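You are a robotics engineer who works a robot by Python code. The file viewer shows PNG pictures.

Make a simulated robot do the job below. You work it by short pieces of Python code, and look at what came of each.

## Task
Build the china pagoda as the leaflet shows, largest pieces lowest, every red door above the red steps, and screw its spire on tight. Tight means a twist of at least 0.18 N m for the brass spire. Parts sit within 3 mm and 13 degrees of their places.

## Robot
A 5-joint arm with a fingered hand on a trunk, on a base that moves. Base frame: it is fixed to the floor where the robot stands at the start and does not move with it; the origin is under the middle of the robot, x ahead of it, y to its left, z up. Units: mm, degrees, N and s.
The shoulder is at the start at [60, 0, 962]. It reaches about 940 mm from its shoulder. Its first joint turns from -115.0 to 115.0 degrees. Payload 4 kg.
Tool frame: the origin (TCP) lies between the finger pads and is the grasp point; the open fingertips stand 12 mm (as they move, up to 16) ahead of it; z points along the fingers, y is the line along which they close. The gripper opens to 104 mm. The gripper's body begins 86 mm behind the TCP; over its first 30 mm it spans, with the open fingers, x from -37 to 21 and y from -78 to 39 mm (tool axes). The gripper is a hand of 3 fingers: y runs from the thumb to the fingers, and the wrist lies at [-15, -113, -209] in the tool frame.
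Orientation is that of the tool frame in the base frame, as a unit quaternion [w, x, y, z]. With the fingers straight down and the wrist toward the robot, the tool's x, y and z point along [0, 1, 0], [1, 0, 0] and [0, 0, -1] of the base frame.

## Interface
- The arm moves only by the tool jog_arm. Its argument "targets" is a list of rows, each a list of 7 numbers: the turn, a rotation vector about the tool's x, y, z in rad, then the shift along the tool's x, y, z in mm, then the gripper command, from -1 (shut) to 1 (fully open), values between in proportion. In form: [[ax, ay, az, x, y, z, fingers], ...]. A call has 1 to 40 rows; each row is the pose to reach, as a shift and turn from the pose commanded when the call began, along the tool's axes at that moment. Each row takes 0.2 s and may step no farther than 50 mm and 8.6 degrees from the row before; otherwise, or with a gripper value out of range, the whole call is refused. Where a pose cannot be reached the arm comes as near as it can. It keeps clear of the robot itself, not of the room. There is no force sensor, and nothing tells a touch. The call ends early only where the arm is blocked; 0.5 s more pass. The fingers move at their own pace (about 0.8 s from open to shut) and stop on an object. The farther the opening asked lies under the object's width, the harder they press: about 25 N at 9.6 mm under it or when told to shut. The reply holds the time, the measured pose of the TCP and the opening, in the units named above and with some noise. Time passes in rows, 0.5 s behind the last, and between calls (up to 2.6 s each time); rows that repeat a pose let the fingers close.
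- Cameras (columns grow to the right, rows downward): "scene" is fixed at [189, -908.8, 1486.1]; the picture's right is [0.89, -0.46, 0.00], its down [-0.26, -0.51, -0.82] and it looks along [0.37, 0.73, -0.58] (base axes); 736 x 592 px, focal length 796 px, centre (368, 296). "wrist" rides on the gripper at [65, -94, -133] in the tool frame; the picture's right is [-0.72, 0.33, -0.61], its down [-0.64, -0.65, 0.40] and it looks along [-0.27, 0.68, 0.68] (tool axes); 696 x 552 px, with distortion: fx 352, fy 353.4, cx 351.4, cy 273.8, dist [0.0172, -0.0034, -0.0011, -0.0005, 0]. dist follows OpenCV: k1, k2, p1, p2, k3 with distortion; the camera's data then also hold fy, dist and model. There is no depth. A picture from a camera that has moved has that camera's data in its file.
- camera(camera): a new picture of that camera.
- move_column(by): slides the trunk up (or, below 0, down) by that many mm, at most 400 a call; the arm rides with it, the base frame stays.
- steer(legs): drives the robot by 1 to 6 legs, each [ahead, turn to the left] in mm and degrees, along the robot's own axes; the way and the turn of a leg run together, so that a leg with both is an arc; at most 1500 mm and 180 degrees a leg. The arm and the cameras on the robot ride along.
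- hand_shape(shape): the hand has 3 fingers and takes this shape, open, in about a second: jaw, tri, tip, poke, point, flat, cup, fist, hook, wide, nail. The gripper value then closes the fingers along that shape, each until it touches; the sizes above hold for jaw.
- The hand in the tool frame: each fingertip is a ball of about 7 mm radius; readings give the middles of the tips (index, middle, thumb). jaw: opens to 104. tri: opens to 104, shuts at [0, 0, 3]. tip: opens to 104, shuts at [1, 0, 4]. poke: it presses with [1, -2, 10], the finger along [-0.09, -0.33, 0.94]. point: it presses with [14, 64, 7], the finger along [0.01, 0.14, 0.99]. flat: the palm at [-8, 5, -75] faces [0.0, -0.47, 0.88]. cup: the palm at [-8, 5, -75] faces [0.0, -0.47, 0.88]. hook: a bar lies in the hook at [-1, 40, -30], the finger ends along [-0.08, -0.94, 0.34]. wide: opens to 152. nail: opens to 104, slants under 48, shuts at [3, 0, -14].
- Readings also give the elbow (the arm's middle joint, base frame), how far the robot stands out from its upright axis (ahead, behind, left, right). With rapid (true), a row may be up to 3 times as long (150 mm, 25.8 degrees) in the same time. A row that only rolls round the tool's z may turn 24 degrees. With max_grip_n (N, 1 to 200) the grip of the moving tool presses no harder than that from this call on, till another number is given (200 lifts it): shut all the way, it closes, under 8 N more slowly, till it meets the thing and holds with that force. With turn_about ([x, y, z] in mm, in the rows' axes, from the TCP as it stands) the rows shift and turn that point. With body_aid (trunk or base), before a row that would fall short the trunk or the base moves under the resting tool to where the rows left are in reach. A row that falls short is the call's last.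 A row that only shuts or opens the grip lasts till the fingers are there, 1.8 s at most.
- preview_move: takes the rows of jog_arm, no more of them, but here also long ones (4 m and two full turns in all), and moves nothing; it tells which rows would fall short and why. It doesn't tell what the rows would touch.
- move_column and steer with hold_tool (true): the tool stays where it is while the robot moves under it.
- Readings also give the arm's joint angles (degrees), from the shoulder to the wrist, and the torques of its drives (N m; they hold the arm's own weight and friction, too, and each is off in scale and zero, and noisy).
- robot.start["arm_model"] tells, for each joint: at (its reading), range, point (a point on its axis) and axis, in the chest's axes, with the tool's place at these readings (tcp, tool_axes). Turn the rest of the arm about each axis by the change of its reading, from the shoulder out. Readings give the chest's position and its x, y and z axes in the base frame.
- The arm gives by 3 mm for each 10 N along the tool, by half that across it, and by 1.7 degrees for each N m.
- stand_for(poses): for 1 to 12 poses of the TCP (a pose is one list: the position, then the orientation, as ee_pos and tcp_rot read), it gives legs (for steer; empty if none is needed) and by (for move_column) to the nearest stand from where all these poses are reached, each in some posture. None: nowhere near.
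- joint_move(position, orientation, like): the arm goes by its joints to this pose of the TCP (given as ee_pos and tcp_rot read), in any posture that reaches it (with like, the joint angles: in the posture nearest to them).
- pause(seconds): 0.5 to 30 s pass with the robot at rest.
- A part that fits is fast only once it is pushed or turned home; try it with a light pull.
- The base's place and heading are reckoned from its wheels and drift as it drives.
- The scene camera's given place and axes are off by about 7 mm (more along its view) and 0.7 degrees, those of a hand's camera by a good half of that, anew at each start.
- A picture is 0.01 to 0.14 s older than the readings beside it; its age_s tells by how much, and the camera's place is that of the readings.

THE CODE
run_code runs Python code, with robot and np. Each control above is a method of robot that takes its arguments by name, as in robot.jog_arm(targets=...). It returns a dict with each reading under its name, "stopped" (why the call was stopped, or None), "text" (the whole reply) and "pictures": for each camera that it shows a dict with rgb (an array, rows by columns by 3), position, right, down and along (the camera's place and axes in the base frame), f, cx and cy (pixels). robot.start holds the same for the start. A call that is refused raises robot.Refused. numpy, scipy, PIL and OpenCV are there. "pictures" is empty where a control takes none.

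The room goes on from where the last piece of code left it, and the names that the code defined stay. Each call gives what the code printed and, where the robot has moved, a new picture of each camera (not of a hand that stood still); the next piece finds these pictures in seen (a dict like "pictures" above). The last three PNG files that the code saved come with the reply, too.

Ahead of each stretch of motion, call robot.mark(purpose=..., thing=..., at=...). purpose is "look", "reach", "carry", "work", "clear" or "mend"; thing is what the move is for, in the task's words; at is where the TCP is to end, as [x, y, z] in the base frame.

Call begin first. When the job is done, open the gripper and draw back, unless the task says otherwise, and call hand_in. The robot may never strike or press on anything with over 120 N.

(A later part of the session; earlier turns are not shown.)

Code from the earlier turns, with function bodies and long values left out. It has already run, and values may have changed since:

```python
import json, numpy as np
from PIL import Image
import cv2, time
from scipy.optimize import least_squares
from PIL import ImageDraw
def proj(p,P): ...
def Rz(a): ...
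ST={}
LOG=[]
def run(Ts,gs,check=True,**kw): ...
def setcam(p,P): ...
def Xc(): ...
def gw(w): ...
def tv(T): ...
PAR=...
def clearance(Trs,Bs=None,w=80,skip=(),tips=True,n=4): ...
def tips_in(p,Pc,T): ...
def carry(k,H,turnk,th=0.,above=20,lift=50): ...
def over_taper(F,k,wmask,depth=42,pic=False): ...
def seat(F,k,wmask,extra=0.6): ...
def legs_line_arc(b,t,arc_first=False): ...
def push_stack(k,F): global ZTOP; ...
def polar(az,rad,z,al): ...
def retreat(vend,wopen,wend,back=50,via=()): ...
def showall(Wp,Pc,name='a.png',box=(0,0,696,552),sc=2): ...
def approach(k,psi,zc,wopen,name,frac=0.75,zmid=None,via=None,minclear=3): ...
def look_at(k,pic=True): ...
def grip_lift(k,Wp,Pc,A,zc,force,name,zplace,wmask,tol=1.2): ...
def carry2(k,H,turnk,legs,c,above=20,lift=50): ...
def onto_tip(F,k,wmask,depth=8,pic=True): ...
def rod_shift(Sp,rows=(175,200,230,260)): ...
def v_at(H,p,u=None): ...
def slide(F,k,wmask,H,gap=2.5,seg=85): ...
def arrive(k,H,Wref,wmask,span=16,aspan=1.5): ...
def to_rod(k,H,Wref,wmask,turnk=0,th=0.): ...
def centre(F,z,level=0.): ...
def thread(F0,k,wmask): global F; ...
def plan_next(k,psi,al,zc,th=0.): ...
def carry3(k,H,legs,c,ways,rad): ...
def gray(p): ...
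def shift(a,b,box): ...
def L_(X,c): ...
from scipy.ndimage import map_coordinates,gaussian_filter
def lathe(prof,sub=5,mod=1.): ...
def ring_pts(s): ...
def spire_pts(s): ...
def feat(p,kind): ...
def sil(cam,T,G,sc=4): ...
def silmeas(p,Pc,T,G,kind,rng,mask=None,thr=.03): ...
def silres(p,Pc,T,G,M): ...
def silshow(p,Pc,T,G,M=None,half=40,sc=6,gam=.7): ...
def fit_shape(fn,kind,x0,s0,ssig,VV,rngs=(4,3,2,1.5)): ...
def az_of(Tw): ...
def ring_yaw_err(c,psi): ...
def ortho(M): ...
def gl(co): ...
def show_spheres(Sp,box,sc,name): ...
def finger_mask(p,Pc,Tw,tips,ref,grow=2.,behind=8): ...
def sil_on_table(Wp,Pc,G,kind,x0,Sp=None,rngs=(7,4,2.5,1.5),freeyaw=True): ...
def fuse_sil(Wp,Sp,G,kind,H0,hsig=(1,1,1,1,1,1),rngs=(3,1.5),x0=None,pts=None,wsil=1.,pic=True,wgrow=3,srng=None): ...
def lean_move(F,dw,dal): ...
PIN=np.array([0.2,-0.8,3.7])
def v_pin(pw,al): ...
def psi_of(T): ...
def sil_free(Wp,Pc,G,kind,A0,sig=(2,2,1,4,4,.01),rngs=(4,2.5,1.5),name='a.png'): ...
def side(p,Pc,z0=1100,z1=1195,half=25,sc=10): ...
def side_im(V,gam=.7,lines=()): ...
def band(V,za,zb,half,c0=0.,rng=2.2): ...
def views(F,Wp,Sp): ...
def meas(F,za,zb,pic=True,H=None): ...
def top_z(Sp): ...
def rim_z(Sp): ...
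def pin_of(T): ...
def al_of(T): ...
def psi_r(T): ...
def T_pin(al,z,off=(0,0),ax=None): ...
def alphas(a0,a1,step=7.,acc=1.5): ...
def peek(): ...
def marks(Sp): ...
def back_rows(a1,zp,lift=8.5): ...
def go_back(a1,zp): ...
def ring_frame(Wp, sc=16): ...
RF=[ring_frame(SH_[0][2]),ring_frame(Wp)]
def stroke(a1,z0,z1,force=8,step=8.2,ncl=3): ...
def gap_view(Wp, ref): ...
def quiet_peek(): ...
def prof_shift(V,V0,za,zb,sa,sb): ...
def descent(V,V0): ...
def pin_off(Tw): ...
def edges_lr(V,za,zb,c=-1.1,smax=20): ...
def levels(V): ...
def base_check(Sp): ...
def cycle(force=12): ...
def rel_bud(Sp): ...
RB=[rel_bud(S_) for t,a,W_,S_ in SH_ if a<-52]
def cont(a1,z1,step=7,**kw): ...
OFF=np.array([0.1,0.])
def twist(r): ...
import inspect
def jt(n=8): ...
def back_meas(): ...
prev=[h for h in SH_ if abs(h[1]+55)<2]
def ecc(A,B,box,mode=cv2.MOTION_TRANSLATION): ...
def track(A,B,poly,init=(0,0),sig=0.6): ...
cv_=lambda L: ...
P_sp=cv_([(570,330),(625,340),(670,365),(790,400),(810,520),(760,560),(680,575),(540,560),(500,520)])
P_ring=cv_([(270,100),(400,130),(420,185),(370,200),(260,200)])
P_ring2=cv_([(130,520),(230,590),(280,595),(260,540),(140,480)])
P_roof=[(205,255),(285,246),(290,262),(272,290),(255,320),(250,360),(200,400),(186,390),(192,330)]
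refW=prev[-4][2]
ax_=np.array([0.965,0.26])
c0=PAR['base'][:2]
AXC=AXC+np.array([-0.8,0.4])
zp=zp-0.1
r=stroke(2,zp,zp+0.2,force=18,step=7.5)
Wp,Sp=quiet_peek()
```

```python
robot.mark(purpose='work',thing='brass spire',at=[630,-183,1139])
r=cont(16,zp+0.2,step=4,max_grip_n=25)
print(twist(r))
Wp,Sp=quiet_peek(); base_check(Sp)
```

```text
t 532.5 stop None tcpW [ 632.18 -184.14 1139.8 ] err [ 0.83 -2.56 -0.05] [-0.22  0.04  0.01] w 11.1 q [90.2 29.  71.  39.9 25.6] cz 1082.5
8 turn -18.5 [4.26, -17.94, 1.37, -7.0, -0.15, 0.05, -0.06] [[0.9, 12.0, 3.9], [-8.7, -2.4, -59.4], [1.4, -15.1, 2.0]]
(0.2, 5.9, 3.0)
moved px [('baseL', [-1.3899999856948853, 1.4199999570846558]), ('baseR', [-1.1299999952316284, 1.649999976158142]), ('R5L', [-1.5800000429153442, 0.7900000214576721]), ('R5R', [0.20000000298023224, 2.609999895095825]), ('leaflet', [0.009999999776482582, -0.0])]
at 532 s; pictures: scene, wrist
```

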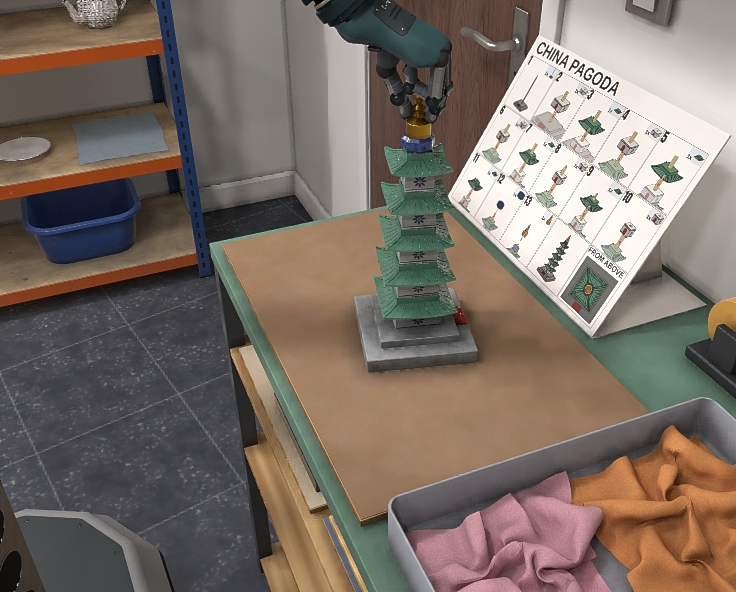

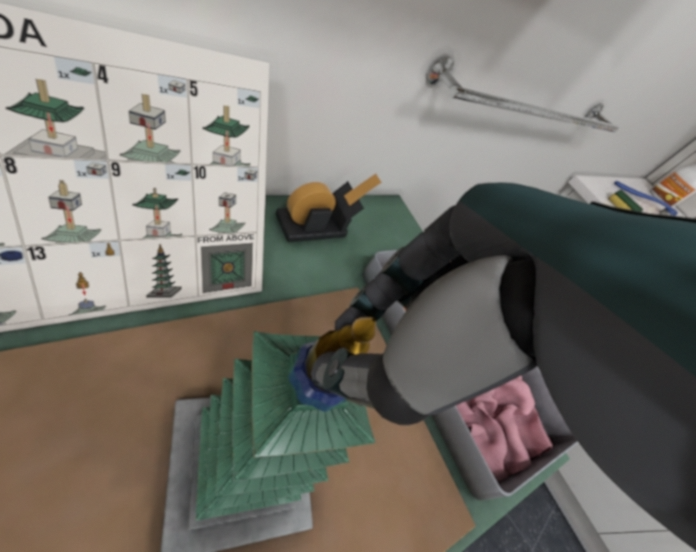

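```python
AM=robot.start['arm_model']
print(AM if not isinstance(AM,dict) else {k:v for k,v in AM.items()})
print(len(LOG),type(LOG[0]))
for i,L in enumerate(LOG):
    r=L if isinstance(L,dict) else L[-1]
    print(i,r['t'],np.round(r['joint angles'],0)[[0,1,3,5,6]].tolist(),r['joint torques'],r['width'],r.get('shape'))
```

```text
-0.8, -0.04] 45.4 tip
109 250.2 [88.0, 46.0, 71.0, 23.0, 29.0] [-0.45, -21.99, 1.45, -7.66, -0.11, -0.75, 0.04] 45.4 tip
110 252.5 [88.0, 46.0, 70.0, 23.0, 29.0] [0.1, -21.81, 1.29, -8.17, -0.1, -0.72, 0.03] 27.4 tip
111 254.0 [88.0, 46.0, 69.0, 25.0, 29.0] [-0.3, -21.34, 1.33, -8.25, -0.16, -0.63, 0.01] 27.4 tip
112 256.8 [85.0, 14.0, 69.0, 56.0, 30.0] [0.36, -14.41, 1.45, -7.82, -0.13, -0.72, -0.02] 27.3 tip
113 258.7 [85.0, 14.0, 69.0, 56.0, 30.0] [-0.23, -14.26, 1.37, -8.23, -0.11, -0.71, 0.04] 27.0 tip
114 260.4 [85.0, 13.0, 75.0, 51.0, 29.0] [0.27, -14.79, 1.46, -8.4, -0.13, -0.77, 0.03] 27.0 tip
115 262.3 [85.0, 13.0, 82.0, 45.0, 29.0] [-0.22, -14.08, 1.44, -8.25, -0.13, -0.81, 0.03] 26.6 tip
116 263.5 [85.0, 12.0, 86.0, 40.0, 29.0] [0.11, -13.18, 1.43, -7.93, -0.15, -0.19, -0.08] 26.5 tip
117 264.5 [85.0, 13.0, 86.0, 40.0, 29.0] [0.98, -13.27, 1.32, -8.62, -0.18, -1.04, -0.02] 26.5 tip
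118 265.9 [85.0, 13.0, 87.0, 40.0, 29.0] [0.06, -14.19, 1.49, -8.4, -0.13, -0.65, 0.03] 43.9 tip
119 267.9 [85.0, 13.0, 87.0, 40.0, 29.0] [-0.02, -14.34, 1.5, -8.47, -0.15, -0.58, 0.01] 43.9 tip
120 271.9 [85.0, 13.0, 87.0, 40.0, 29.0] [0.02, -14.22, 1.28, -7.98, -0.17, -0.7, 0.0] 43.9 tip
121 275.3 [94.0, 66.0, 39.0, 37.0, -14.0] [0.08, -24.07, 1.39, -8.33, -0.15, -0.58, 0.07] 39.8 tip
122 276.8 [94.0, 71.0, 41.0, 30.0, -14.0] [0.23, -25.03, 1.23, -8.01, -0.14, -0.64, 0.03] 39.8 tip
123 278.9 [94.0, 71.0, 41.0, 31.0, -14.0] [0.35, -24.33, 1.26, -7.82, -0.17, -0.44, 0.02] 24.0 tip
124 280.2 [94.0, 70.0, 40.0, 32.0, -14.0] [0.01, -24.82, 1.36, -8.2, -0.11, -0.67, 0.03] 24.0 tip
125 282.8 [88.0, 33.0, 58.0, 51.0, -14.0] [-0.28, -19.11, 1.3, -8.66, -0.14, -0.55, 0.07] 24.0 tip
126 284.5 [88.0, 33.0, 58.0, 51.0, -14.0] [-0.02, -19.35, 1.44, -8.38, -0.15, -0.65, 0.05] 24.0 tip
127 287.0 [88.0, 33.0, 63.0, 46.0, -13.0] [0.21, -18.82, 1.42, -8.52, -0.14, -0.6, -0.02] 24.0 tip
128 289.0 [88.0, 33.0, 68.0, 41.0, -13.0] [-0.29, -19.14, 1.23, -8.29, -0.15, -0.91, 0.04] 24.3 tip
129 289.4 [88.0, 33.0, 68.0, 40.0, -13.0] [-0.36, -18.54, 1.29, -7.58, -0.11, -0.6, 0.06] 24.5 tip
130 291.9 [85.0, 32.0, 64.0, 48.0, -8.0] [-0.24, -18.32, 1.33, -8.47, -0.1, -0.53, 0.07] 44.9 tip
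131 295.1 [70.0, 41.0, 101.0, 0.0, 11.0] [-0.07, -18.62, 1.44, -5.87, -0.13, -0.7, -0.01] 45.2 tip
132 297.4 [71.0, 42.0, 101.0, -0.0, 10.0] [-0.04, -19.09, 1.26, -6.16, -0.14, -0.63, 0.02] 31.9 tip
133 298.6 [71.0, 40.0, 101.0, 1.0, 10.0] [-0.17, -18.73, 1.39, -6.7, -0.13, -0.58, 0.02] 31.9 tip
134 301.9 [90.0, 32.0, 62.0, 48.0, 11.0] [0.64, -19.06, 1.44, -8.46, -0.17, -0.55, 0.02] 31.8 tip
135 303.6 [90.0, 32.0, 67.0, 43.0, 12.0] [-0.08, -18.95, 1.29, -8.19, -0.15, -0.7, 0.08] 31.7 tip
136 305.1 [90.0, 32.0, 70.0, 41.0, 12.0] [-0.05, -18.38, 1.3, -7.74, -0.12, -0.42, -0.01] 31.4 tip
137 307.6 [86.0, 30.0, 64.0, 48.0, 0.0] [-0.5, -19.06, 1.45, -8.08, -0.13, -0.68, 0.04] 42.3 tip
138 311.6 [61.0, 40.0, 118.0, -37.0, -63.0] [-0.26, -17.13, 1.29, -4.85, -0.12, -0.78, 0.04] 35.9 tip
139 313.8 [61.0, 40.0, 118.0, -37.0, -63.0] [-0.01, -17.67, 1.33, -5.06, -0.15, -0.98, 0.02] 15.8 tip
140 315.3 [61.0, 38.0, 118.0, -35.0, -63.0] [0.31, -17.51, 1.26, -4.84, -0.14, -0.96, 0.0] 15.1 tip
141 319.2 [85.0, 20.0, 88.0, 13.0, -64.0] [0.17, -16.47, 1.61, -9.21, -0.15, -0.95, 0.06] 15.4 tip
142 320.1 [85.0, 20.0, 89.0, 12.0, -64.0] [0.35, -16.17, 1.44, -8.71, -0.12, -1.0, 0.0] 15.4 tip
143 321.2 [85.0, 21.0, 90.0, 11.0, -64.0] [0.09, -16.48, 1.25, -8.39, -0.13, -0.98, -0.04] 15.4 tip
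144 322.0 [85.0, 20.0, 91.0, 10.0, -64.0] [-0.03, -16.11, 1.44, -8.02, -0.14, -0.83, 0.01] 15.3 tip
145 322.7 [85.0, 21.0, 90.0, 10.0, -64.0] [1.03, -16.59, 1.31, -8.12, -0.13, -0.84, -0.04] 15.1 tip
146 323.2 [85.0, 21.0, 91.0, 10.0, -64.0] [1.97, -14.08, 1.29, -6.05, -0.13, -0.12, 0.0] 15.0 tip
147 325.9 [89.0, 34.0, 61.0, 48.0, -8.0] [1.19, -17.39, 1.49, -7.48, -0.18, -0.4, -0.05] 14.6 tip
148 329.2 [91.0, 19.0, 102.0, -6.0, 69.0] [-0.2, -13.29, 1.31, -5.99, -0.13, -0.26, -0.05] 14.6 tip
149 334.1 [85.0, 20.0, 95.0, 3.0, -67.0] [-0.11, -15.93, 1.43, -8.37, -0.15, -0.78, 0.06] 27.0 tip
150 339.6 [91.0, 19.0, 101.0, -5.0, 68.0] [0.04, -14.81, 1.41, -6.1, -0.14, -0.27, -0.12] 13.5 tip
151 345.1 [85.0, 20.0, 95.0, 3.0, -67.0] [0.0, -15.91, 1.47, -8.56, -0.12, -0.76, -0.02] 28.4 tip
152 350.6 [91.0, 19.0, 101.0, -4.0, 69.0] [1.72, -15.95, 1.53, -8.45, -0.11, -1.02, 0.02] 15.8 tip
153 356.0 [85.0, 20.0, 95.0, 2.0, -67.0] [-0.08, -15.19, 1.43, -8.67, -0.15, -0.75, 0.06] 27.9 tip
154 361.2 [91.0, 19.0, 102.0, -5.0, 69.0] [0.54, -13.48, 1.15, -6.25, -0.15, -0.22, -0.15] 18.3 tip
155 366.6 [85.0, 20.0, 95.0, 2.0, -67.0] [-0.14, -16.54, 1.37, -8.4, -0.15, -0.8, 0.04] 27.7 tip
156 372.1 [91.0, 19.0, 102.0, -5.0, 69.0] [0.93, -13.46, 1.33, -5.81, -0.13, -0.2, -0.08] 14.1 tip
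157 377.6 [85.0, 20.0, 95.0, 3.0, -67.0] [0.06, -15.0, 1.17, -8.34, -0.13, -0.74, 0.05] 27.6 tip
158 383.6 [91.0, 19.0, 101.0, -5.0, 69.0] [1.14, -16.8, 1.3, -7.84, -0.12, -0.78, -0.03] 13.4 tip
159 389.1 [85.0, 19.0, 95.0, 3.0, -67.0] [0.11, -15.0, 1.56, -8.51, -0.16, -0.77, 0.1] 26.3 tip
160 394.9 [91.0, 19.0, 102.0, -5.0, 69.0] [2.28, -14.72, 1.33, -6.67, -0.17, -0.34, -0.05] 16.9 tip
161 400.4 [85.0, 19.0, 96.0, 2.0, -67.0] [0.2, -15.23, 1.35, -8.35, -0.13, -0.75, 0.05] 27.3 tip
162 406.4 [91.0, 19.0, 102.0, -5.0, 69.0] [1.81, -16.97, 1.45, -8.64, -0.13, -1.07, 0.05] 15.1 tip
163 411.7 [85.0, 20.0, 95.0, 2.0, -67.0] [-0.28, -16.12, 1.33, -7.98, -0.14, -0.83, 0.04] 26.5 tip
164 417.2 [91.0, 19.0, 102.0, -5.0, 68.0] [0.2, -13.93, 1.41, -6.24, -0.12, -0.11, -0.15] 14.1 tip
165 422.7 [85.0, 20.0, 95.0, 2.0, -67.0] [0.3, -16.19, 1.5, -7.96, -0.11, -0.87, 0.0] 27.8 tip
166 428.1 [91.0, 19.0, 102.0, -5.0, 68.0] [-0.06, -14.7, 1.39, -7.11, -0.15, -0.6, -0.02] 11.8 tip
167 433.6 [85.0, 20.0, 96.0, 2.0, -67.0] [0.06, -15.33, 1.4, -7.62, -0.12, -0.92, -0.03] 26.9 tip
168 439.3 [91.0, 19.0, 102.0, -5.0, 69.0] [1.02, -14.66, 1.23, -6.12, -0.14, -0.3, -0.05] 10.4 tip
169 444.8 [85.0, 20.0, 95.0, 2.0, -67.0] [0.02, -15.56, 1.36, -8.47, -0.16, -0.74, 0.1] 27.9 tip
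170 450.4 [91.0, 19.0, 102.0, -5.0, 69.0] [1.03, -14.22, 1.19, -6.39, -0.16, -0.36, -0.05] 12.5 tip
171 455.9 [85.0, 20.0, 95.0, 2.0, -67.0] [0.17, -15.35, 1.49, -8.17, -0.16, -0.86, 0.01] 27.5 tip
172 461.2 [91.0, 19.0, 102.0, -5.0, 69.0] [0.06, -13.39, 1.38, -6.95, -0.14, -0.36, -0.1] 14.9 tip
173 466.7 [85.0, 20.0, 96.0, 2.0, -67.0] [-0.26, -16.23, 1.39, -8.14, -0.16, -0.88, 0.03] 28.6 tip
174 470.4 [89.0, 33.0, 63.0, 47.0, 4.0] [2.01, -17.69, 1.38, -6.63, -0.12, -0.16, -0.03] 17.3 tip
175 473.0 [91.0, 19.0, 102.0, -5.0, 68.0] [0.74, -14.54, 1.46, -5.65, -0.13, -0.15, -0.06] 15.2 tip
176 478.4 [85.0, 20.0, 95.0, 2.0, -67.0] [-0.11, -15.33, 1.41, -8.37, -0.13, -0.77, 0.05] 26.5 tip
177 482.6 [89.0, 32.0, 64.0, 47.0, 3.0] [2.62, -18.22, 1.33, -6.28, -0.14, 0.46, -0.08] 13.6 tip
178 485.4 [91.0, 19.0, 102.0, -5.0, 69.0] [-0.63, -13.67, 1.32, -6.44, -0.13, -0.29, -0.03] 13.0 tip
179 491.0 [85.0, 20.0, 96.0, 2.0, -67.0] [0.24, -15.23, 1.48, -8.43, -0.11, -0.74, 0.07] 26.1 tip
180 494.8 [89.0, 33.0, 63.0, 47.0, 3.0] [1.91, -18.41, 1.5, -8.33, -0.11, -0.82, -0.03] 15.9 tip
181 497.9 [91.0, 19.0, 102.0, -5.0, 69.0] [1.42, -15.33, 1.04, -7.82, -0.17, -0.8, 0.02] 14.2 tip
182 503.4 [85.0, 20.0, 96.0, 2.0, -67.0] [0.03, -15.23, 1.33, -8.52, -0.16, -0.75, 0.08] 29.0 tip
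183 507.3 [89.0, 32.0, 64.0, 47.0, 3.0] [2.77, -18.62, 1.44, -6.87, -0.13, -0.1, -0.08] 13.7 tip
184 510.0 [91.0, 19.0, 102.0, -5.0, 69.0] [0.75, -16.32, 1.26, -7.45, -0.17, -0.79, 0.0] 13.7 tip
185 515.5 [85.0, 20.0, 96.0, 2.0, -67.0] [-0.01, -15.31, 1.3, -8.22, -0.18, -0.77, 0.05] 30.8 tip
186 521.4 [91.0, 19.0, 102.0, -5.0, 69.0] [0.73, -13.95, 1.48, -6.29, -0.15, -0.1, -0.1] 14.8 tip
187 526.9 [85.0, 19.0, 96.0, 2.0, -67.0] [0.12, -14.89, 1.29, -8.27, -0.16, -0.8, 0.08] 26.9 tip
188 530.4 [89.0, 33.0, 63.0, 47.0, 3.0] [2.96, -18.31, 1.36, -8.34, -0.14, -0.53, 0.0] 13.5 tip
189 532.5 [90.0, 29.0, 71.0, 40.0, 26.0] [4.26, -17.94, 1.37, -7.0, -0.15, 0.05, -0.06] 11.1 tip
at 532 s; pictures: none, as the robot has not moved
```

```python
print(str(AM)[:1800])
```

```text
{'at': [68.49, 20.76, 0.0, 81.29, 0.0, 40.95, 0.22], 'range': [[-112.0, 112.0], [-18.0, 155.0], [0.0, 0.0], [2.0, 147.0], [0.0, 0.0], [-115.0, 115.0], [-172.0, 172.0]], 'point': [[60.0, 0.1, -99.9], [60.0, 0.1, 0.1], [73.2, -33.5, 95.3], [116.9, -144.3, 304.2], [160.5, -254.8, 317.0], [247.0, -474.2, 266.7], [262.4, -513.4, 210.8]], 'axis': [[0.0, -0.0001, -1.0], [0.9303, 0.3667, 0.0], [0.0, 0.0, 0.0], [0.9303, 0.3667, 0.0], [0.0, 0.0, 0.0], [0.9303, 0.3667, 0.0], [0.2207, -0.56, -0.7985]], 'slides': [False, False, False, False, False, False, False], 'tcp': [302.8, -574.3, 57.6], 'tool_axes': [[0.9315, 0.3638, 0.0023], [0.3638, -0.9315, 0.0002], [0.0022, 0.0007, -1.0]]}
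at 532 s; pictures: none, as the robot has not moved
```

```python
from scipy.spatial.transform import Rotation as Rot_
def chain_(q):
    T=np.eye(4); out=[]
    for i in range(7):
        a=np.array(AM['axis'][i],float); p=np.array(AM['point'][i],float)
        if not a.any(): out.append(None); continue
        a/=np.linalg.norm(a); out.append((T[:3,:3]@a,(T@np.r_[p,1])[:3]))
        Rm=Rot_.from_rotvec(a*np.radians(q[i]-AM['at'][i])).as_matrix(); M=np.eye(4); M[:3,:3]=Rm; M[:3,3]=p-Rm@p; T=T@M
    T0=np.eye(4); T0[:3,:3]=np.array(AM['tool_axes']).T; T0[:3,3]=AM['tcp']
    return out,T@T0
JI=[0,1,3,5,6]
def jac_(q):
    ax,T=chain_(q); p=(T@np.r_[PIN,1])[:3]
    return np.array([np.r_[np.cross(ax[i][0],(p-ax[i][1])/1000),ax[i][0]] for i in JI]),T,ax
def feat_(q):
    ax,T=chain_(q); z=np.array([0,0,1.]); F=[]
    s=lambda a:np.sin(np.radians(a)); c=lambda a:np.cos(np.radians(a))
    a2,a4,a6=q[1],q[1]+q[3],q[1]+q[3]+q[5]
    t7=[ax[6][0]@np.cross(T[:3,i],z) for i in (0,1)]; t6=[ax[5][0]@np.cross(T[:3,i],z) for i in (0,1,2)]
    return [[1],[1,s(a2),s(a4),c(a4),s(a6)],[1,s(a4),c(a4),s(a6)],[1]+t6,[1]+t7]
RL=lambda L:L if isinstance(L,dict) else L[-1]
free=[109,110,111,118,119,120,121,122,130,131,137,138]+[149,151,153,155,157,159,161,163,165,167,169,171,173,176,179,182,185,187]+[112,113,114,115,124,125,126,127,133,134,135]
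GP=[]
for k,j in enumerate(JI):
    A=np.array([feat_(RL(LOG[i])['joint angles'])[k] for i in free]); y=np.array([RL(LOG[i])['joint torques'][j] for i in free])
    c_=np.linalg.solve(A.T@A+1e-3*np.eye(A.shape[1]),A.T@y); GP.append(c_); print(j,np.round(c_,3),'sd',round(np.std(A@c_-y),3))
SG=np.array([.2,.45,.25,.08,.035])
def wrench(rs,sp=0.05):
    q=rs[-1]['joint angles']; Jm,T,ax=jac_(q); f=feat_(q)
    d=np.mean([np.array(r['joint torques'])[JI] for r in rs],0)-[np.dot(f[k],GP[k]) for k in range(5)]
    yh=T[:3,1].copy(); yh[2]=0; yh/=np.linalg.norm(yh); xh=np.cross([0,0,1],yh)
    B=np.zeros((6,6)); B[:3,:3]=np.eye(3); B[3:,3]=[0,0,-1]; B[3:,4]=yh; B[3:,5]=xh
    pri=np.array([10,10,10,1,sp,sp]); A=Jm@B; n=len(rs); sg=SG*np.sqrt(1/n+0.1)
    H=A.T@(A/sg[:,None]**2)+np.diag(1/pri**2); x=np.linalg.solve(H,A.T@(d/sg**2)); sd=np.sqrt(np.diag(np.linalg.inv(H)))
    return 'F',np.round(x[:3],1).tolist(),'twist',round(x[3],3),'+-',round(sd[3],3),'piv',round(x[4],3),round(x[5],3),'d',np.round(d,2).tolist(),'row7',np.round(A[4],3).tolist()
for i in (147,174,177,180,183,188,189,178,181,184,186): print(i,wrench([RL(LOG[i])]))
rs=[robot.pause(seconds=0.5) for i in range(4)]
for r in rs: print(r['joint torques'],r['fingertips'])
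print(wrench(rs))
```

```text
0 [-0.01] sd 0.224
1 [ -4.72 -15.02  -6.58   0.83   0.6 ] sd 0.374
3 [-0.35 -7.3   0.97 -1.03] sd 0.228
5 [-0.45  0.11  0.17  0.46] sd 0.057
6 [-0.02  0.1   0.05] sd 0.03
147 ('F', [-1.7, -0.4, -2.3], 'twist', np.float64(-0.011), '+-', np.float64(0.058), 'piv', np.float64(0.0), np.float64(0.004), 'd', [1.2, 1.88, 0.85, 0.21, -0.09], 'row7', [0.04, -0.007, 0.006, 0.794, 0.604, -0.069])
174 ('F', [-2.8, 0.8, -2.7], 'twist', np.float64(0.102), '+-', np.float64(0.058), 'piv', np.float64(0.0), np.float64(-0.005), 'd', [2.02, 1.46, 1.7, 0.46, -0.06], 'row7', [0.037, -0.014, 0.011, 0.799, 0.601, 0.031])
177 ('F', [-3.8, 4.1, -2.0], 'twist', np.float64(0.13), '+-', np.float64(0.058), 'piv', np.float64(0.0), np.float64(-0.005), 'd', [2.63, 0.79, 2.06, 1.09, -0.12], 'row7', [0.037, -0.013, 0.011, 0.795, 0.606, 0.027])
180 ('F', [-2.7, -1.4, -0.7], 'twist', np.float64(0.032), '+-', np.float64(0.058), 'piv', np.float64(-0.0), np.float64(0.001), 'd', [1.92, 0.67, 0.01, -0.2, -0.06], 'row7', [0.037, -0.013, 0.011, 0.797, 0.603, 0.027])
183 ('F', [-4.0, 1.8, -1.6], 'twist', np.float64(0.094), '+-', np.float64(0.058), 'piv', np.float64(0.0), np.float64(-0.008), 'd', [2.78, 0.41, 1.47, 0.53, -0.12], 'row7', [0.037, -0.013, 0.011, 0.794, 0.607, 0.027])
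188 ('F', [-4.1, -0.1, -0.5], 'twist', np.float64(0.154), '+-', np.float64(0.058), 'piv', np.float64(-0.0), np.float64(0.006), 'd', [2.97, 0.79, -0.0, 0.09, -0.04], 'row7', [0.037, -0.013, 0.01, 0.796, 0.604, 0.025])
189 ('F', [-6.0, 3.1, -1.1], 'twist', np.float64(0.231), '+-', np.float64(0.063), 'piv', np.float64(0.002), np.float64(-0.003), 'd', [4.27, 0.3, 1.37, 0.74, -0.08], 'row7', [0.028, -0.023, 0.02, 0.765, 0.605, 0.222])
178 ('F', [1.2, 1.3, -2.3], 'twist', np.float64(0.229), '+-', np.float64(0.136), 'piv', np.float64(0.002), np.float64(-0.0), 'd', [-0.62, 1.46, 1.59, 0.61, -0.01], 'row7', [-0.001, -0.018, 0.037, 0.434, 0.603, 0.67])
181 ('F', [-2.0, 1.3, 0.2], 'twist', np.float64(0.135), '+-', np.float64(0.137), 'piv', np.float64(-0.0), np.float64(0.001), 'd', [1.43, -0.22, 0.22, 0.1, 0.04], 'row7', [-0.001, -0.018, 0.037, 0.432, 0.603, 0.671])
184 ('F', [-1.1, 4.2, 1.3], 'twist', np.float64(0.119), '+-', np.float64(0.135), 'piv', np.float64(0.008), np.float64(-0.007), 'd', [0.76, -1.15, 0.59, 0.1, 0.02], 'row7', [-0.001, -0.018, 0.037, 0.437, 0.601, 0.669])
186 ('F', [-1.0, 3.2, -2.0], 'twist', np.float64(0.121), '+-', np.float64(0.136), 'piv', np.float64(-0.006), np.float64(0.006), 'd', [0.74, 1.18, 1.74, 0.8, -0.08], 'row7', [-0.001, -0.018, 0.037, 0.435, 0.601, 0.67])
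[4.1, -17.52, 1.22, -7.28, -0.15, 0.04, -0.07] [[0.9, 12.0, 3.9], [-8.7, -2.4, -59.4], [1.4, -15.1, 2.0]]
[4.29, -17.64, 1.33, -7.14, -0.15, 0.04, -0.07] [[0.9, 12.0, 3.9], [-8.7, -2.4, -59.4], [1.4, -15.1, 2.0]]
[4.13, -17.68, 1.24, -7.12, -0.16, 0.03, -0.09] [[0.9, 12.0, 3.9], [-8.7, -2.4, -59.4], [1.4, -15.1, 2.0]]
[4.31, -17.4, 1.35, -7.02, -0.14, 0.03, -0.09] [[0.9, 12.0, 3.9], [-8.7, -2.4, -59.4], [1.4, -15.1, 2.0]]
('F', [-6.0, 2.8, -1.2], 'twist', np.float64(0.199), '+-', np.float64(0.049), 'piv', np.float64(0.0), np.float64(0.0), 'd', [4.22, 0.68, 1.23, 0.73, -0.1], 'row7', [0.028, -0.023, 0.02, 0.765, 0.605, 0.222])
at 534 s; pictures: scene, wrist
```

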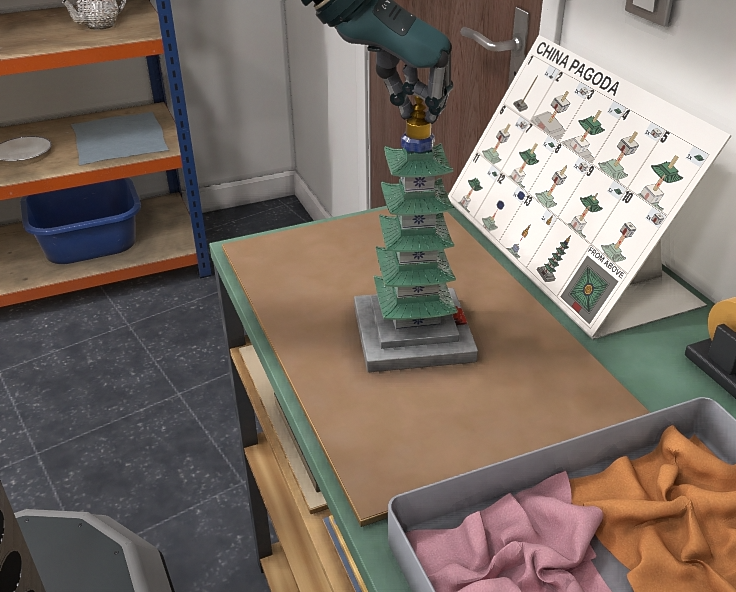

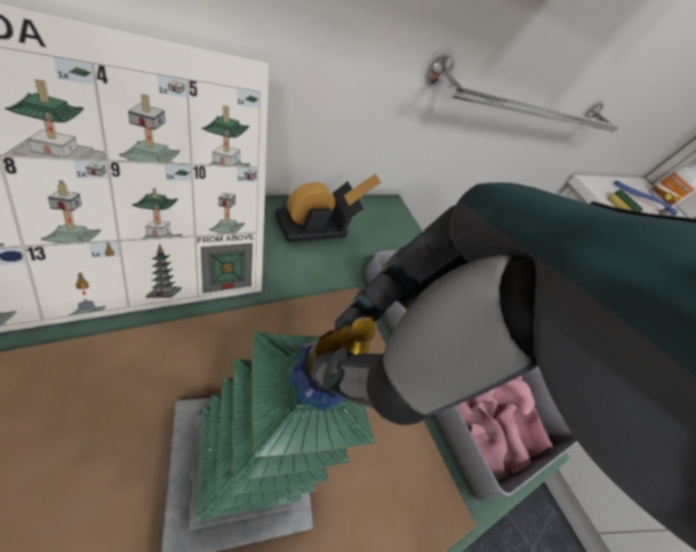

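```python
def cont2(a1,z1,dax,step=4,**kw):
    global AXC
    a0=al_of(ST['cmd']); z0=pin_of(ST['cmd'])[2]; als,fr=alphas(a0,a1,step=step,acc=1.5); A0=AXC.copy(); p0=psi_of(ST['cmd'])
    Ts=[T_pin(a,z0+(z1-z0)*f,OFF,ax=A0+np.array(dax)*f) for a,f in zip(als,fr)]
    r=run(Ts,[-1]*len(Ts),**kw); AXC=A0+np.array(dax); print(len(Ts),'turn',round(psi_of(Ts[-1])-p0,1),r['joint torques'],r['fingertips']); print(wrench([r])); return r
r=cont2(29,zp+0.3,(1.2,-0.4))
Wp,Sp=quiet_peek(); base_check(Sp)
```

```text
t 536.3 stop None tcpW [ 631.45 -184.69 1138.7 ] err [ 0.06 -2.55 -0.89] [-0.08  0.01 -0.18] w 11.2 q [90.6 24.6 81.2 28.4 42.5] cz 1082.5
7 turn -13.2 [1.32, -17.55, 1.29, -7.61, -0.14, -0.41, 0.06] [[0.9, 12.0, 3.9], [-8.7, -2.4, -59.4], [-0.8, -13.8, 1.9]]
('F', [-1.8, 2.2, -0.0], 'twist', np.float64(0.199), '+-', np.float64(0.074), 'piv', np.float64(0.004), np.float64(-0.006), 'd', [1.33, -0.45, 0.77, 0.36, 0.05], 'row7', [0.017, -0.026, 0.027, 0.697, 0.604, 0.387])
moved px [('baseL', [-1.6200000047683716, 1.5199999809265137]), ('baseR', [-1.2000000476837158, 1.9600000381469727]), ('R5L', [-1.7300000190734863, 0.7400000095367432]), ('R5R', [0.5099999904632568, 2.859999895095825]), ('leaflet', [0.0, -0.0])]
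at 536 s; pictures: scene, wrist
```

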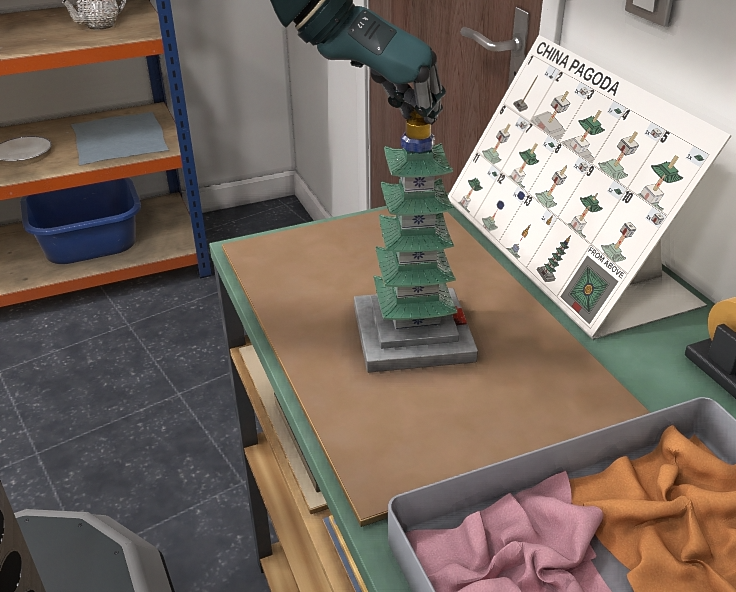

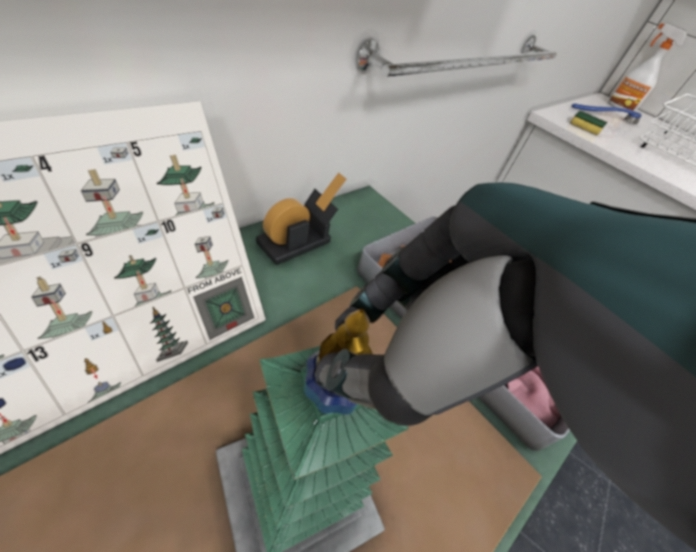

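```python
for i,L in enumerate(LOG):
    r=RL(L)
    if r.get('shape')=='tip' and i<152 and i>100: print(i,r['width'],r['fingertips'])
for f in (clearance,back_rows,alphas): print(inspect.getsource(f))
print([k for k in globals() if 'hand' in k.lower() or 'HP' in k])
```

```text
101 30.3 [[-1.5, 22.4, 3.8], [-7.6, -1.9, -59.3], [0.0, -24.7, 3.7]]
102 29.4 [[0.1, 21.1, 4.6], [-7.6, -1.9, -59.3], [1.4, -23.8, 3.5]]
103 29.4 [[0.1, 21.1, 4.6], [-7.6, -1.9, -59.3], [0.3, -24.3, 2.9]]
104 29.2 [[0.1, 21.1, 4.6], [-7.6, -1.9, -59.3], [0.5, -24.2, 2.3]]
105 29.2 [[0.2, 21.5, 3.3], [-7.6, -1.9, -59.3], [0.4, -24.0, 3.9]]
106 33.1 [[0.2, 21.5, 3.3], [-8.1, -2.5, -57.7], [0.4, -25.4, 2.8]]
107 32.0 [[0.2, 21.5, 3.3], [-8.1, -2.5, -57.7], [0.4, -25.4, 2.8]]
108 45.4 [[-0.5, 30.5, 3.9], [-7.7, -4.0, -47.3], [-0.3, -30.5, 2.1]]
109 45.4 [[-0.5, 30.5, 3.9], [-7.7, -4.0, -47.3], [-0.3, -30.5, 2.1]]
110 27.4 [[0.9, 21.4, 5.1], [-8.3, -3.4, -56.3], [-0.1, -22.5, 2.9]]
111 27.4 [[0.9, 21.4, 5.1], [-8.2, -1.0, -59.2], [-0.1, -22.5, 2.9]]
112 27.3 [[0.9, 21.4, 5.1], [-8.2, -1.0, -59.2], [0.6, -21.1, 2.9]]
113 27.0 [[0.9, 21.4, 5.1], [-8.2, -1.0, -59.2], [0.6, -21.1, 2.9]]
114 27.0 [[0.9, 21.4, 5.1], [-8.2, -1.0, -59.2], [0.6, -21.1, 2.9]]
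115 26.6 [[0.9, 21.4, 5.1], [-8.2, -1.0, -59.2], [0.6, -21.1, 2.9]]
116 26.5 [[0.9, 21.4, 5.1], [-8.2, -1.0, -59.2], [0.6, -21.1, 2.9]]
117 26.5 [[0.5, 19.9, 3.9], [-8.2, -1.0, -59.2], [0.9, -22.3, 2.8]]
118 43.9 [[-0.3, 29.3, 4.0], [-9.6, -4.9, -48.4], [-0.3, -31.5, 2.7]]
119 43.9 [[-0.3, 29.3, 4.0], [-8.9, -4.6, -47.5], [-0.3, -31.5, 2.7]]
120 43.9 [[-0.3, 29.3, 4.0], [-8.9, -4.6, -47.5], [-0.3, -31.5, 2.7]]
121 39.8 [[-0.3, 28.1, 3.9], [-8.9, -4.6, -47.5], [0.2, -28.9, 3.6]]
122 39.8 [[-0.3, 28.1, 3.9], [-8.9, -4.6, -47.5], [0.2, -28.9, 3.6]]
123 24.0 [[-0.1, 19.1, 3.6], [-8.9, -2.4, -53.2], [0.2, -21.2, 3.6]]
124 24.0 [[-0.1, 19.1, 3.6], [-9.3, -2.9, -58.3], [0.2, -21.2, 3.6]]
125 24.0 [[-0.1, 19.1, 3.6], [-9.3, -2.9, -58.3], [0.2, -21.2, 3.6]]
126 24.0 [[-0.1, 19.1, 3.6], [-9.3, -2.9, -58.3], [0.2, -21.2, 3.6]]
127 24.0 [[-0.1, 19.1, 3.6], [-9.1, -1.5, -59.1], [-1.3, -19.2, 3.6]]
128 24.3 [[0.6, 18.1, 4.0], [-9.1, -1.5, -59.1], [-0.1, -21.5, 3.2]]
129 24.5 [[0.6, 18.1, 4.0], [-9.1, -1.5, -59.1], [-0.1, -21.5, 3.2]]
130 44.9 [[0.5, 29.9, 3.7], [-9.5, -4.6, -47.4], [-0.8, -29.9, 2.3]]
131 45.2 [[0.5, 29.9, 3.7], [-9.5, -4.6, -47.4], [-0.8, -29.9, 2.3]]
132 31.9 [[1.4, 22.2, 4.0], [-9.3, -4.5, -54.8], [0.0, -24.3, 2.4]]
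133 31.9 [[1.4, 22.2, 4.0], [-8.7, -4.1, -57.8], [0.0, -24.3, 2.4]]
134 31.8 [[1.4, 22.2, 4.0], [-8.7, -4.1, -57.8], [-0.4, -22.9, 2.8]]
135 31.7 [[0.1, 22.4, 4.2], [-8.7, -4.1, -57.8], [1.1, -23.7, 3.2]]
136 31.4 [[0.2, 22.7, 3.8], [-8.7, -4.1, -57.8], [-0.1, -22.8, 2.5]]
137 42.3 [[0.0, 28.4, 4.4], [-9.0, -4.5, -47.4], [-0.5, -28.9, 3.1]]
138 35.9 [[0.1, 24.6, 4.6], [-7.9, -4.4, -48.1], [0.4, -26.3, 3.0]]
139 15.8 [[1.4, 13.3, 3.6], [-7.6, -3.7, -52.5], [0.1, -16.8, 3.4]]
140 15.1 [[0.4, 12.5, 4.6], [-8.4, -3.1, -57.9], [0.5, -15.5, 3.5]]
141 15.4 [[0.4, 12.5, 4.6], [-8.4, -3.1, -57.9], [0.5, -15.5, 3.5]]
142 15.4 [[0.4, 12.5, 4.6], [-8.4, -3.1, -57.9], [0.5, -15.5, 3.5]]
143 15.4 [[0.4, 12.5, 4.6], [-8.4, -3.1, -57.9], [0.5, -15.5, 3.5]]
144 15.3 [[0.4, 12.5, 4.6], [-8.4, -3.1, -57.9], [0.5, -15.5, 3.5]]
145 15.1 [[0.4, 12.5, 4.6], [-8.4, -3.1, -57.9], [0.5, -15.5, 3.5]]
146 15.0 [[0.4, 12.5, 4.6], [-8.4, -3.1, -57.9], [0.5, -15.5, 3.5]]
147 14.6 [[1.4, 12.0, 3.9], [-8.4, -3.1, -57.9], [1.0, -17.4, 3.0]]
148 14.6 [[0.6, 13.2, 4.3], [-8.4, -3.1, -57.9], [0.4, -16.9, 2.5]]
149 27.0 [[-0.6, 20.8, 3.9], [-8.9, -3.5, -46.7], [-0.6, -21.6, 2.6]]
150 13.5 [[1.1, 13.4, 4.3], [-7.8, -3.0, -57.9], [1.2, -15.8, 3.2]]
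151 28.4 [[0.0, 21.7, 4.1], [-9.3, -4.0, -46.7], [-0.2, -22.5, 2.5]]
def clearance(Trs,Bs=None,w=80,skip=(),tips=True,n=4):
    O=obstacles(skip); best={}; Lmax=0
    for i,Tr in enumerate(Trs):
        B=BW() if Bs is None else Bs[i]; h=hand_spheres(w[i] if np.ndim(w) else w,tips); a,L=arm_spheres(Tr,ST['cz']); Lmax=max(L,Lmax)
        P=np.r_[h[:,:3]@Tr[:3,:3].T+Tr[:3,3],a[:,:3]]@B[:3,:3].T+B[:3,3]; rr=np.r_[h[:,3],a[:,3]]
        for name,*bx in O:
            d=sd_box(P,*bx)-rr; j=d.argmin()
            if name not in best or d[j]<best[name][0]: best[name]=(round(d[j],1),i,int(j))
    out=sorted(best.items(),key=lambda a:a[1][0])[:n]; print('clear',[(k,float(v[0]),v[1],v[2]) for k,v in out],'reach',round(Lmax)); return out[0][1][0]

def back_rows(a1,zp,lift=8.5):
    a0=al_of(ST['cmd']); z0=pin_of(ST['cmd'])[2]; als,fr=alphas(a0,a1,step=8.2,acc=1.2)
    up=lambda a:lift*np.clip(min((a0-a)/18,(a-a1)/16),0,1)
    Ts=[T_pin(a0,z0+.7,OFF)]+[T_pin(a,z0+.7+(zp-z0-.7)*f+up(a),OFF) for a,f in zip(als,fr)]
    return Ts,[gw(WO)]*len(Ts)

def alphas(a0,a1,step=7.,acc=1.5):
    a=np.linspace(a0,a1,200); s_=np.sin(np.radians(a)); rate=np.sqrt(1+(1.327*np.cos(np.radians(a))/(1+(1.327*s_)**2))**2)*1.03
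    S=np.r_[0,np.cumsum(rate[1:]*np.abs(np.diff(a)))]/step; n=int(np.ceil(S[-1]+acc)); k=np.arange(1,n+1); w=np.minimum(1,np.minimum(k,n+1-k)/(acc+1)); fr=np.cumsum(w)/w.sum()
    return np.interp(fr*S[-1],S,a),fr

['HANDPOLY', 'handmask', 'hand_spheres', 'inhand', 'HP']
at 536 s; pictures: none, as the robot has not moved
```

```python
zd=1124.2; AXC=AXC+np.array([0.2,-0.3])
a0=al_of(ST['cmd']); z0=pin_of(ST['cmd'])[2]
Ts=[T_pin(a0,z0+0.3,OFF),T_pin(a0-2,z0+0.3,OFF)]+[T_pin(a,z,OFF) for a,z in ((23,z0-1.5),(18,z0-5),(13.5,z0-9),(11,zd+0.8),(10,zd))]
clearance(Ts+[T_pin(a,zd,OFF) for a in (20,30,40,50)],w=36,skip=('spire','ring'))
robot.mark(purpose='reach',thing='brass spire',at=[630,-183,1127])
r=run(Ts,[gw(36)]*len(Ts)); print(r['joint torques'],r['fingertips']); print(wrench([r]))
Wp,Sp=quiet_peek(); base_check(Sp); print('RB',round(rel_bud(Sp)-RB[0],2))
A_=Image.fromarray(np.asarray(Sp['rgb']).clip(0,255).astype(np.uint8)[50:180,360:480]).resize((840,910),Image.BICUBIC)
B_=Image.fromarray(np.asarray(Wp['rgb']).clip(0,255).astype(np.uint8)[270:440,260:420]).resize((856,910),Image.BICUBIC)
Image.fromarray(np.hstack([np.array(A_),np.array(B_)])).save('cmp3.png')
```

```text
clear [('rod', 9.4, 7, 39), ('R5', 12.2, 10, 47), ('S5', 31.0, 10, 47), ('R4', 57.0, 10, 47)] reach 615
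t 539.0 stop None tcpW [ 630.82 -183.45 1126.  ] err [-0.39 -0.27 -1.81] [-0.04 -0.04 -0.04] w 38.1 q [89.7 31.1 68.5 42.2 16.3] cz 1082.5
[0.16, -18.27, 1.35, -8.63, -0.1, -0.55, 0.02] [[-0.4, 24.9, 4.5], [-8.4, -4.0, -47.0], [-0.7, -26.2, 1.5]]
('F', [-0.3, 0.3, 0.1], 'twist', np.float64(0.007), '+-', np.float64(0.06), 'piv', np.float64(-0.002), np.float64(0.008), 'd', [0.17, 0.46, -0.28, 0.11, -0.01], 'row7', [0.032, -0.02, 0.016, 0.786, 0.603, 0.139])
moved px [('baseL', [-1.6200000047683716, 1.3899999856948853]), ('baseR', [-1.2799999713897705, 1.6699999570846558]), ('R5L', [-1.809999942779541, 0.7200000286102295]), ('R5R', [1.149999976158142, 3.190000057220459]), ('leaflet', [0.0, 0.0])]
RB -11.83
at 539 s; pictures: scene, wrist, cmp3.png
```

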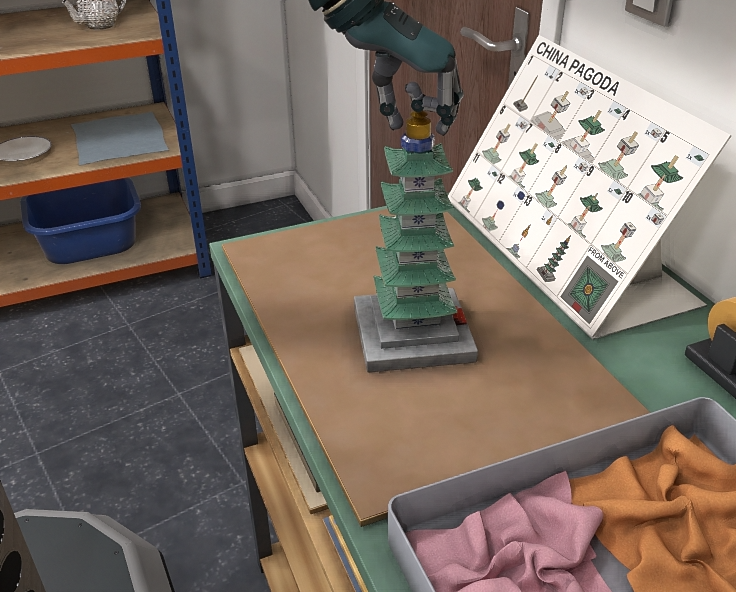

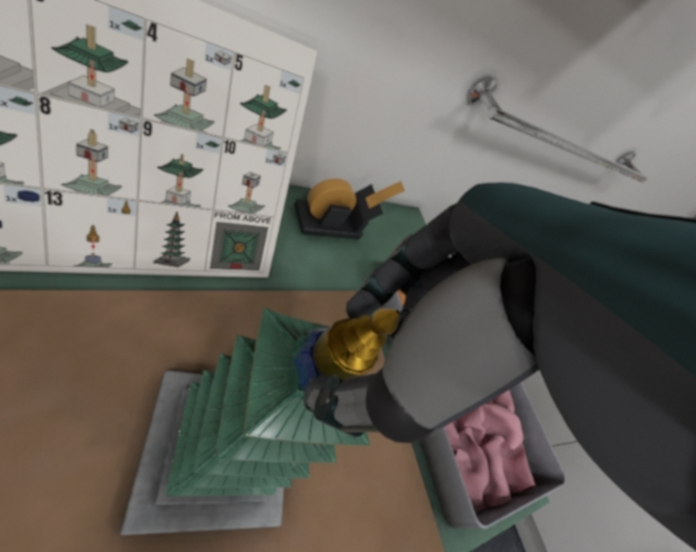

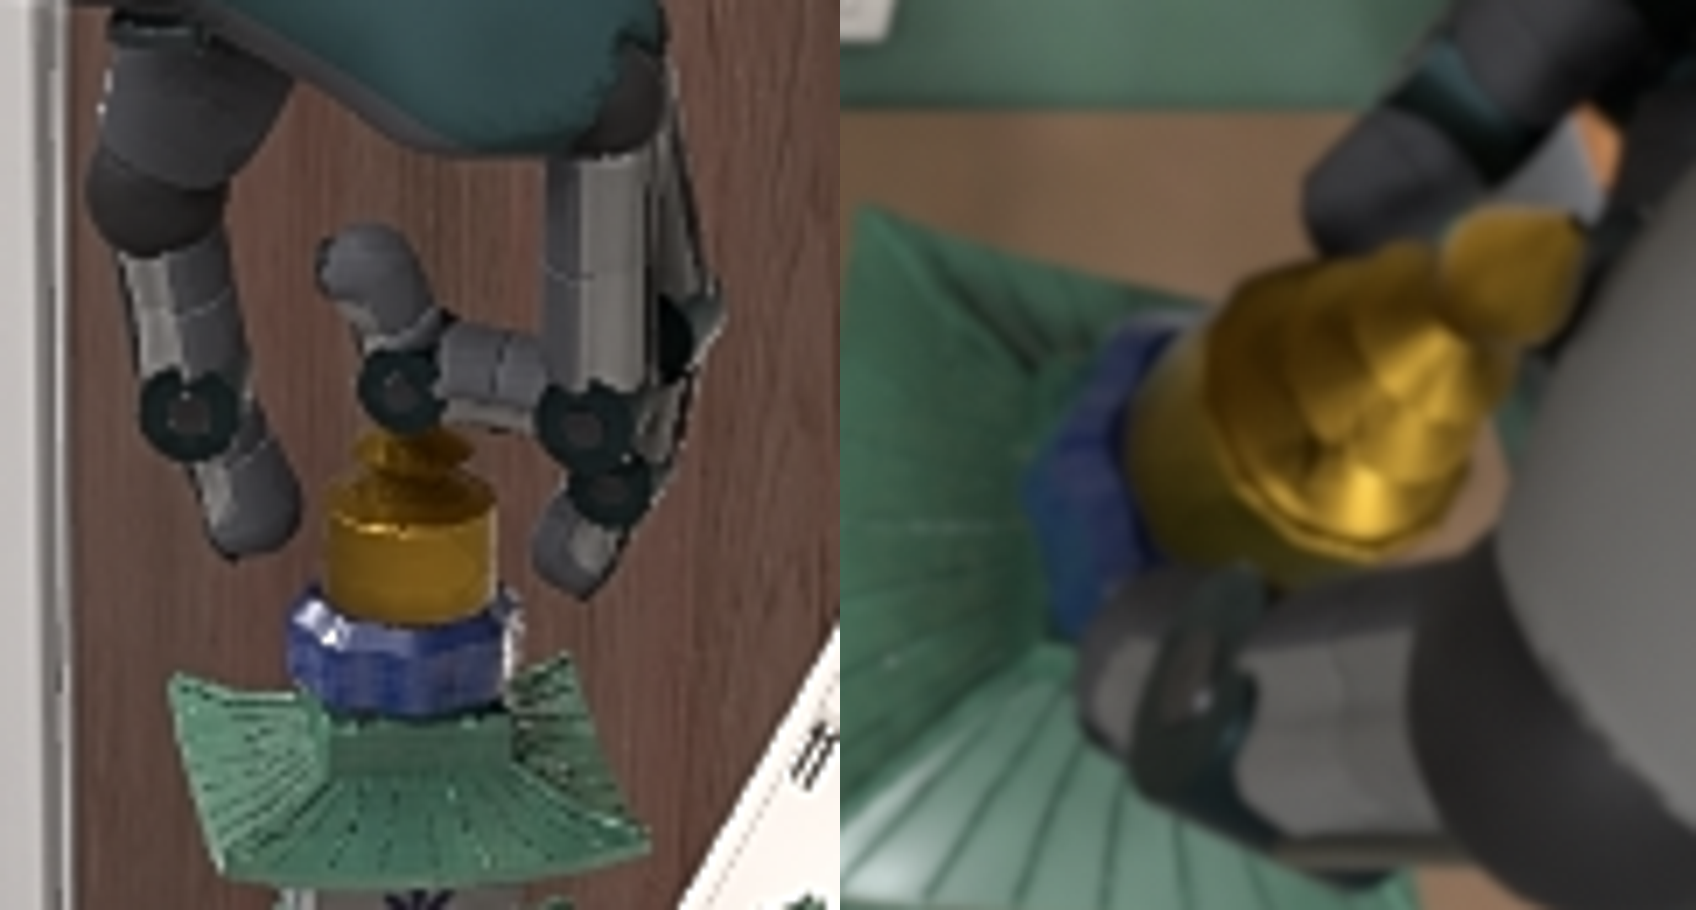

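```python
V_,Tw=ring_frame(Wp)
p=(Tw@np.r_[PIN,1])[:3]; d=np.r_[c0-p[:2],0]; print('axis-pinch robot',np.round((Rz(-58.42)[:3,:3]@d)[:2],2),'tool',np.round(Tw[:3,:3].T@d,2),'z',round(p[2],2))
cam=setcam(Wp,Tw@Xc()); im=Image.fromarray(np.asarray(Wp['rgb']).clip(0,255).astype(np.uint8)[270:440,260:420]).resize((960,1020),Image.BICUBIC); dr=ImageDraw.Draw(im)
th=np.linspace(0,2*np.pi,60)
for rr,z,col in ((13,1131.2,'red'),(13,1115,'red'),(18,1111,'cyan'),(8.7,1139.3,'lime'),(0.3,1166,'lime')):
    uv=proj(cam,np.c_[c0[0]+rr*np.cos(th),c0[1]+rr*np.sin(th),np.full(60,z)]); 
    for u,v in uv: dr.ellipse([(u+.5-260)*6-2,(v+.5-270)*6-2,(u+.5-260)*6+2,(v+.5-270)*6+2],fill=col)
for t in (r['fingertips'][0],r['fingertips'][2],PIN):
    u,v=proj(cam,(Tw@np.r_[t,1])[None,:3])[0]; dr.ellipse([(u+.5-260)*6-5,(v+.5-270)*6-5,(u+.5-260)*6+5,(v+.5-270)*6+5],fill='yellow')
im.save('cmp3.png')
```

```text
axis-pinch robot [-2.73  0.94] tool [-2.82 -0.34 -0.51] z 1123.33
at 539 s; pictures: cmp3.png
```

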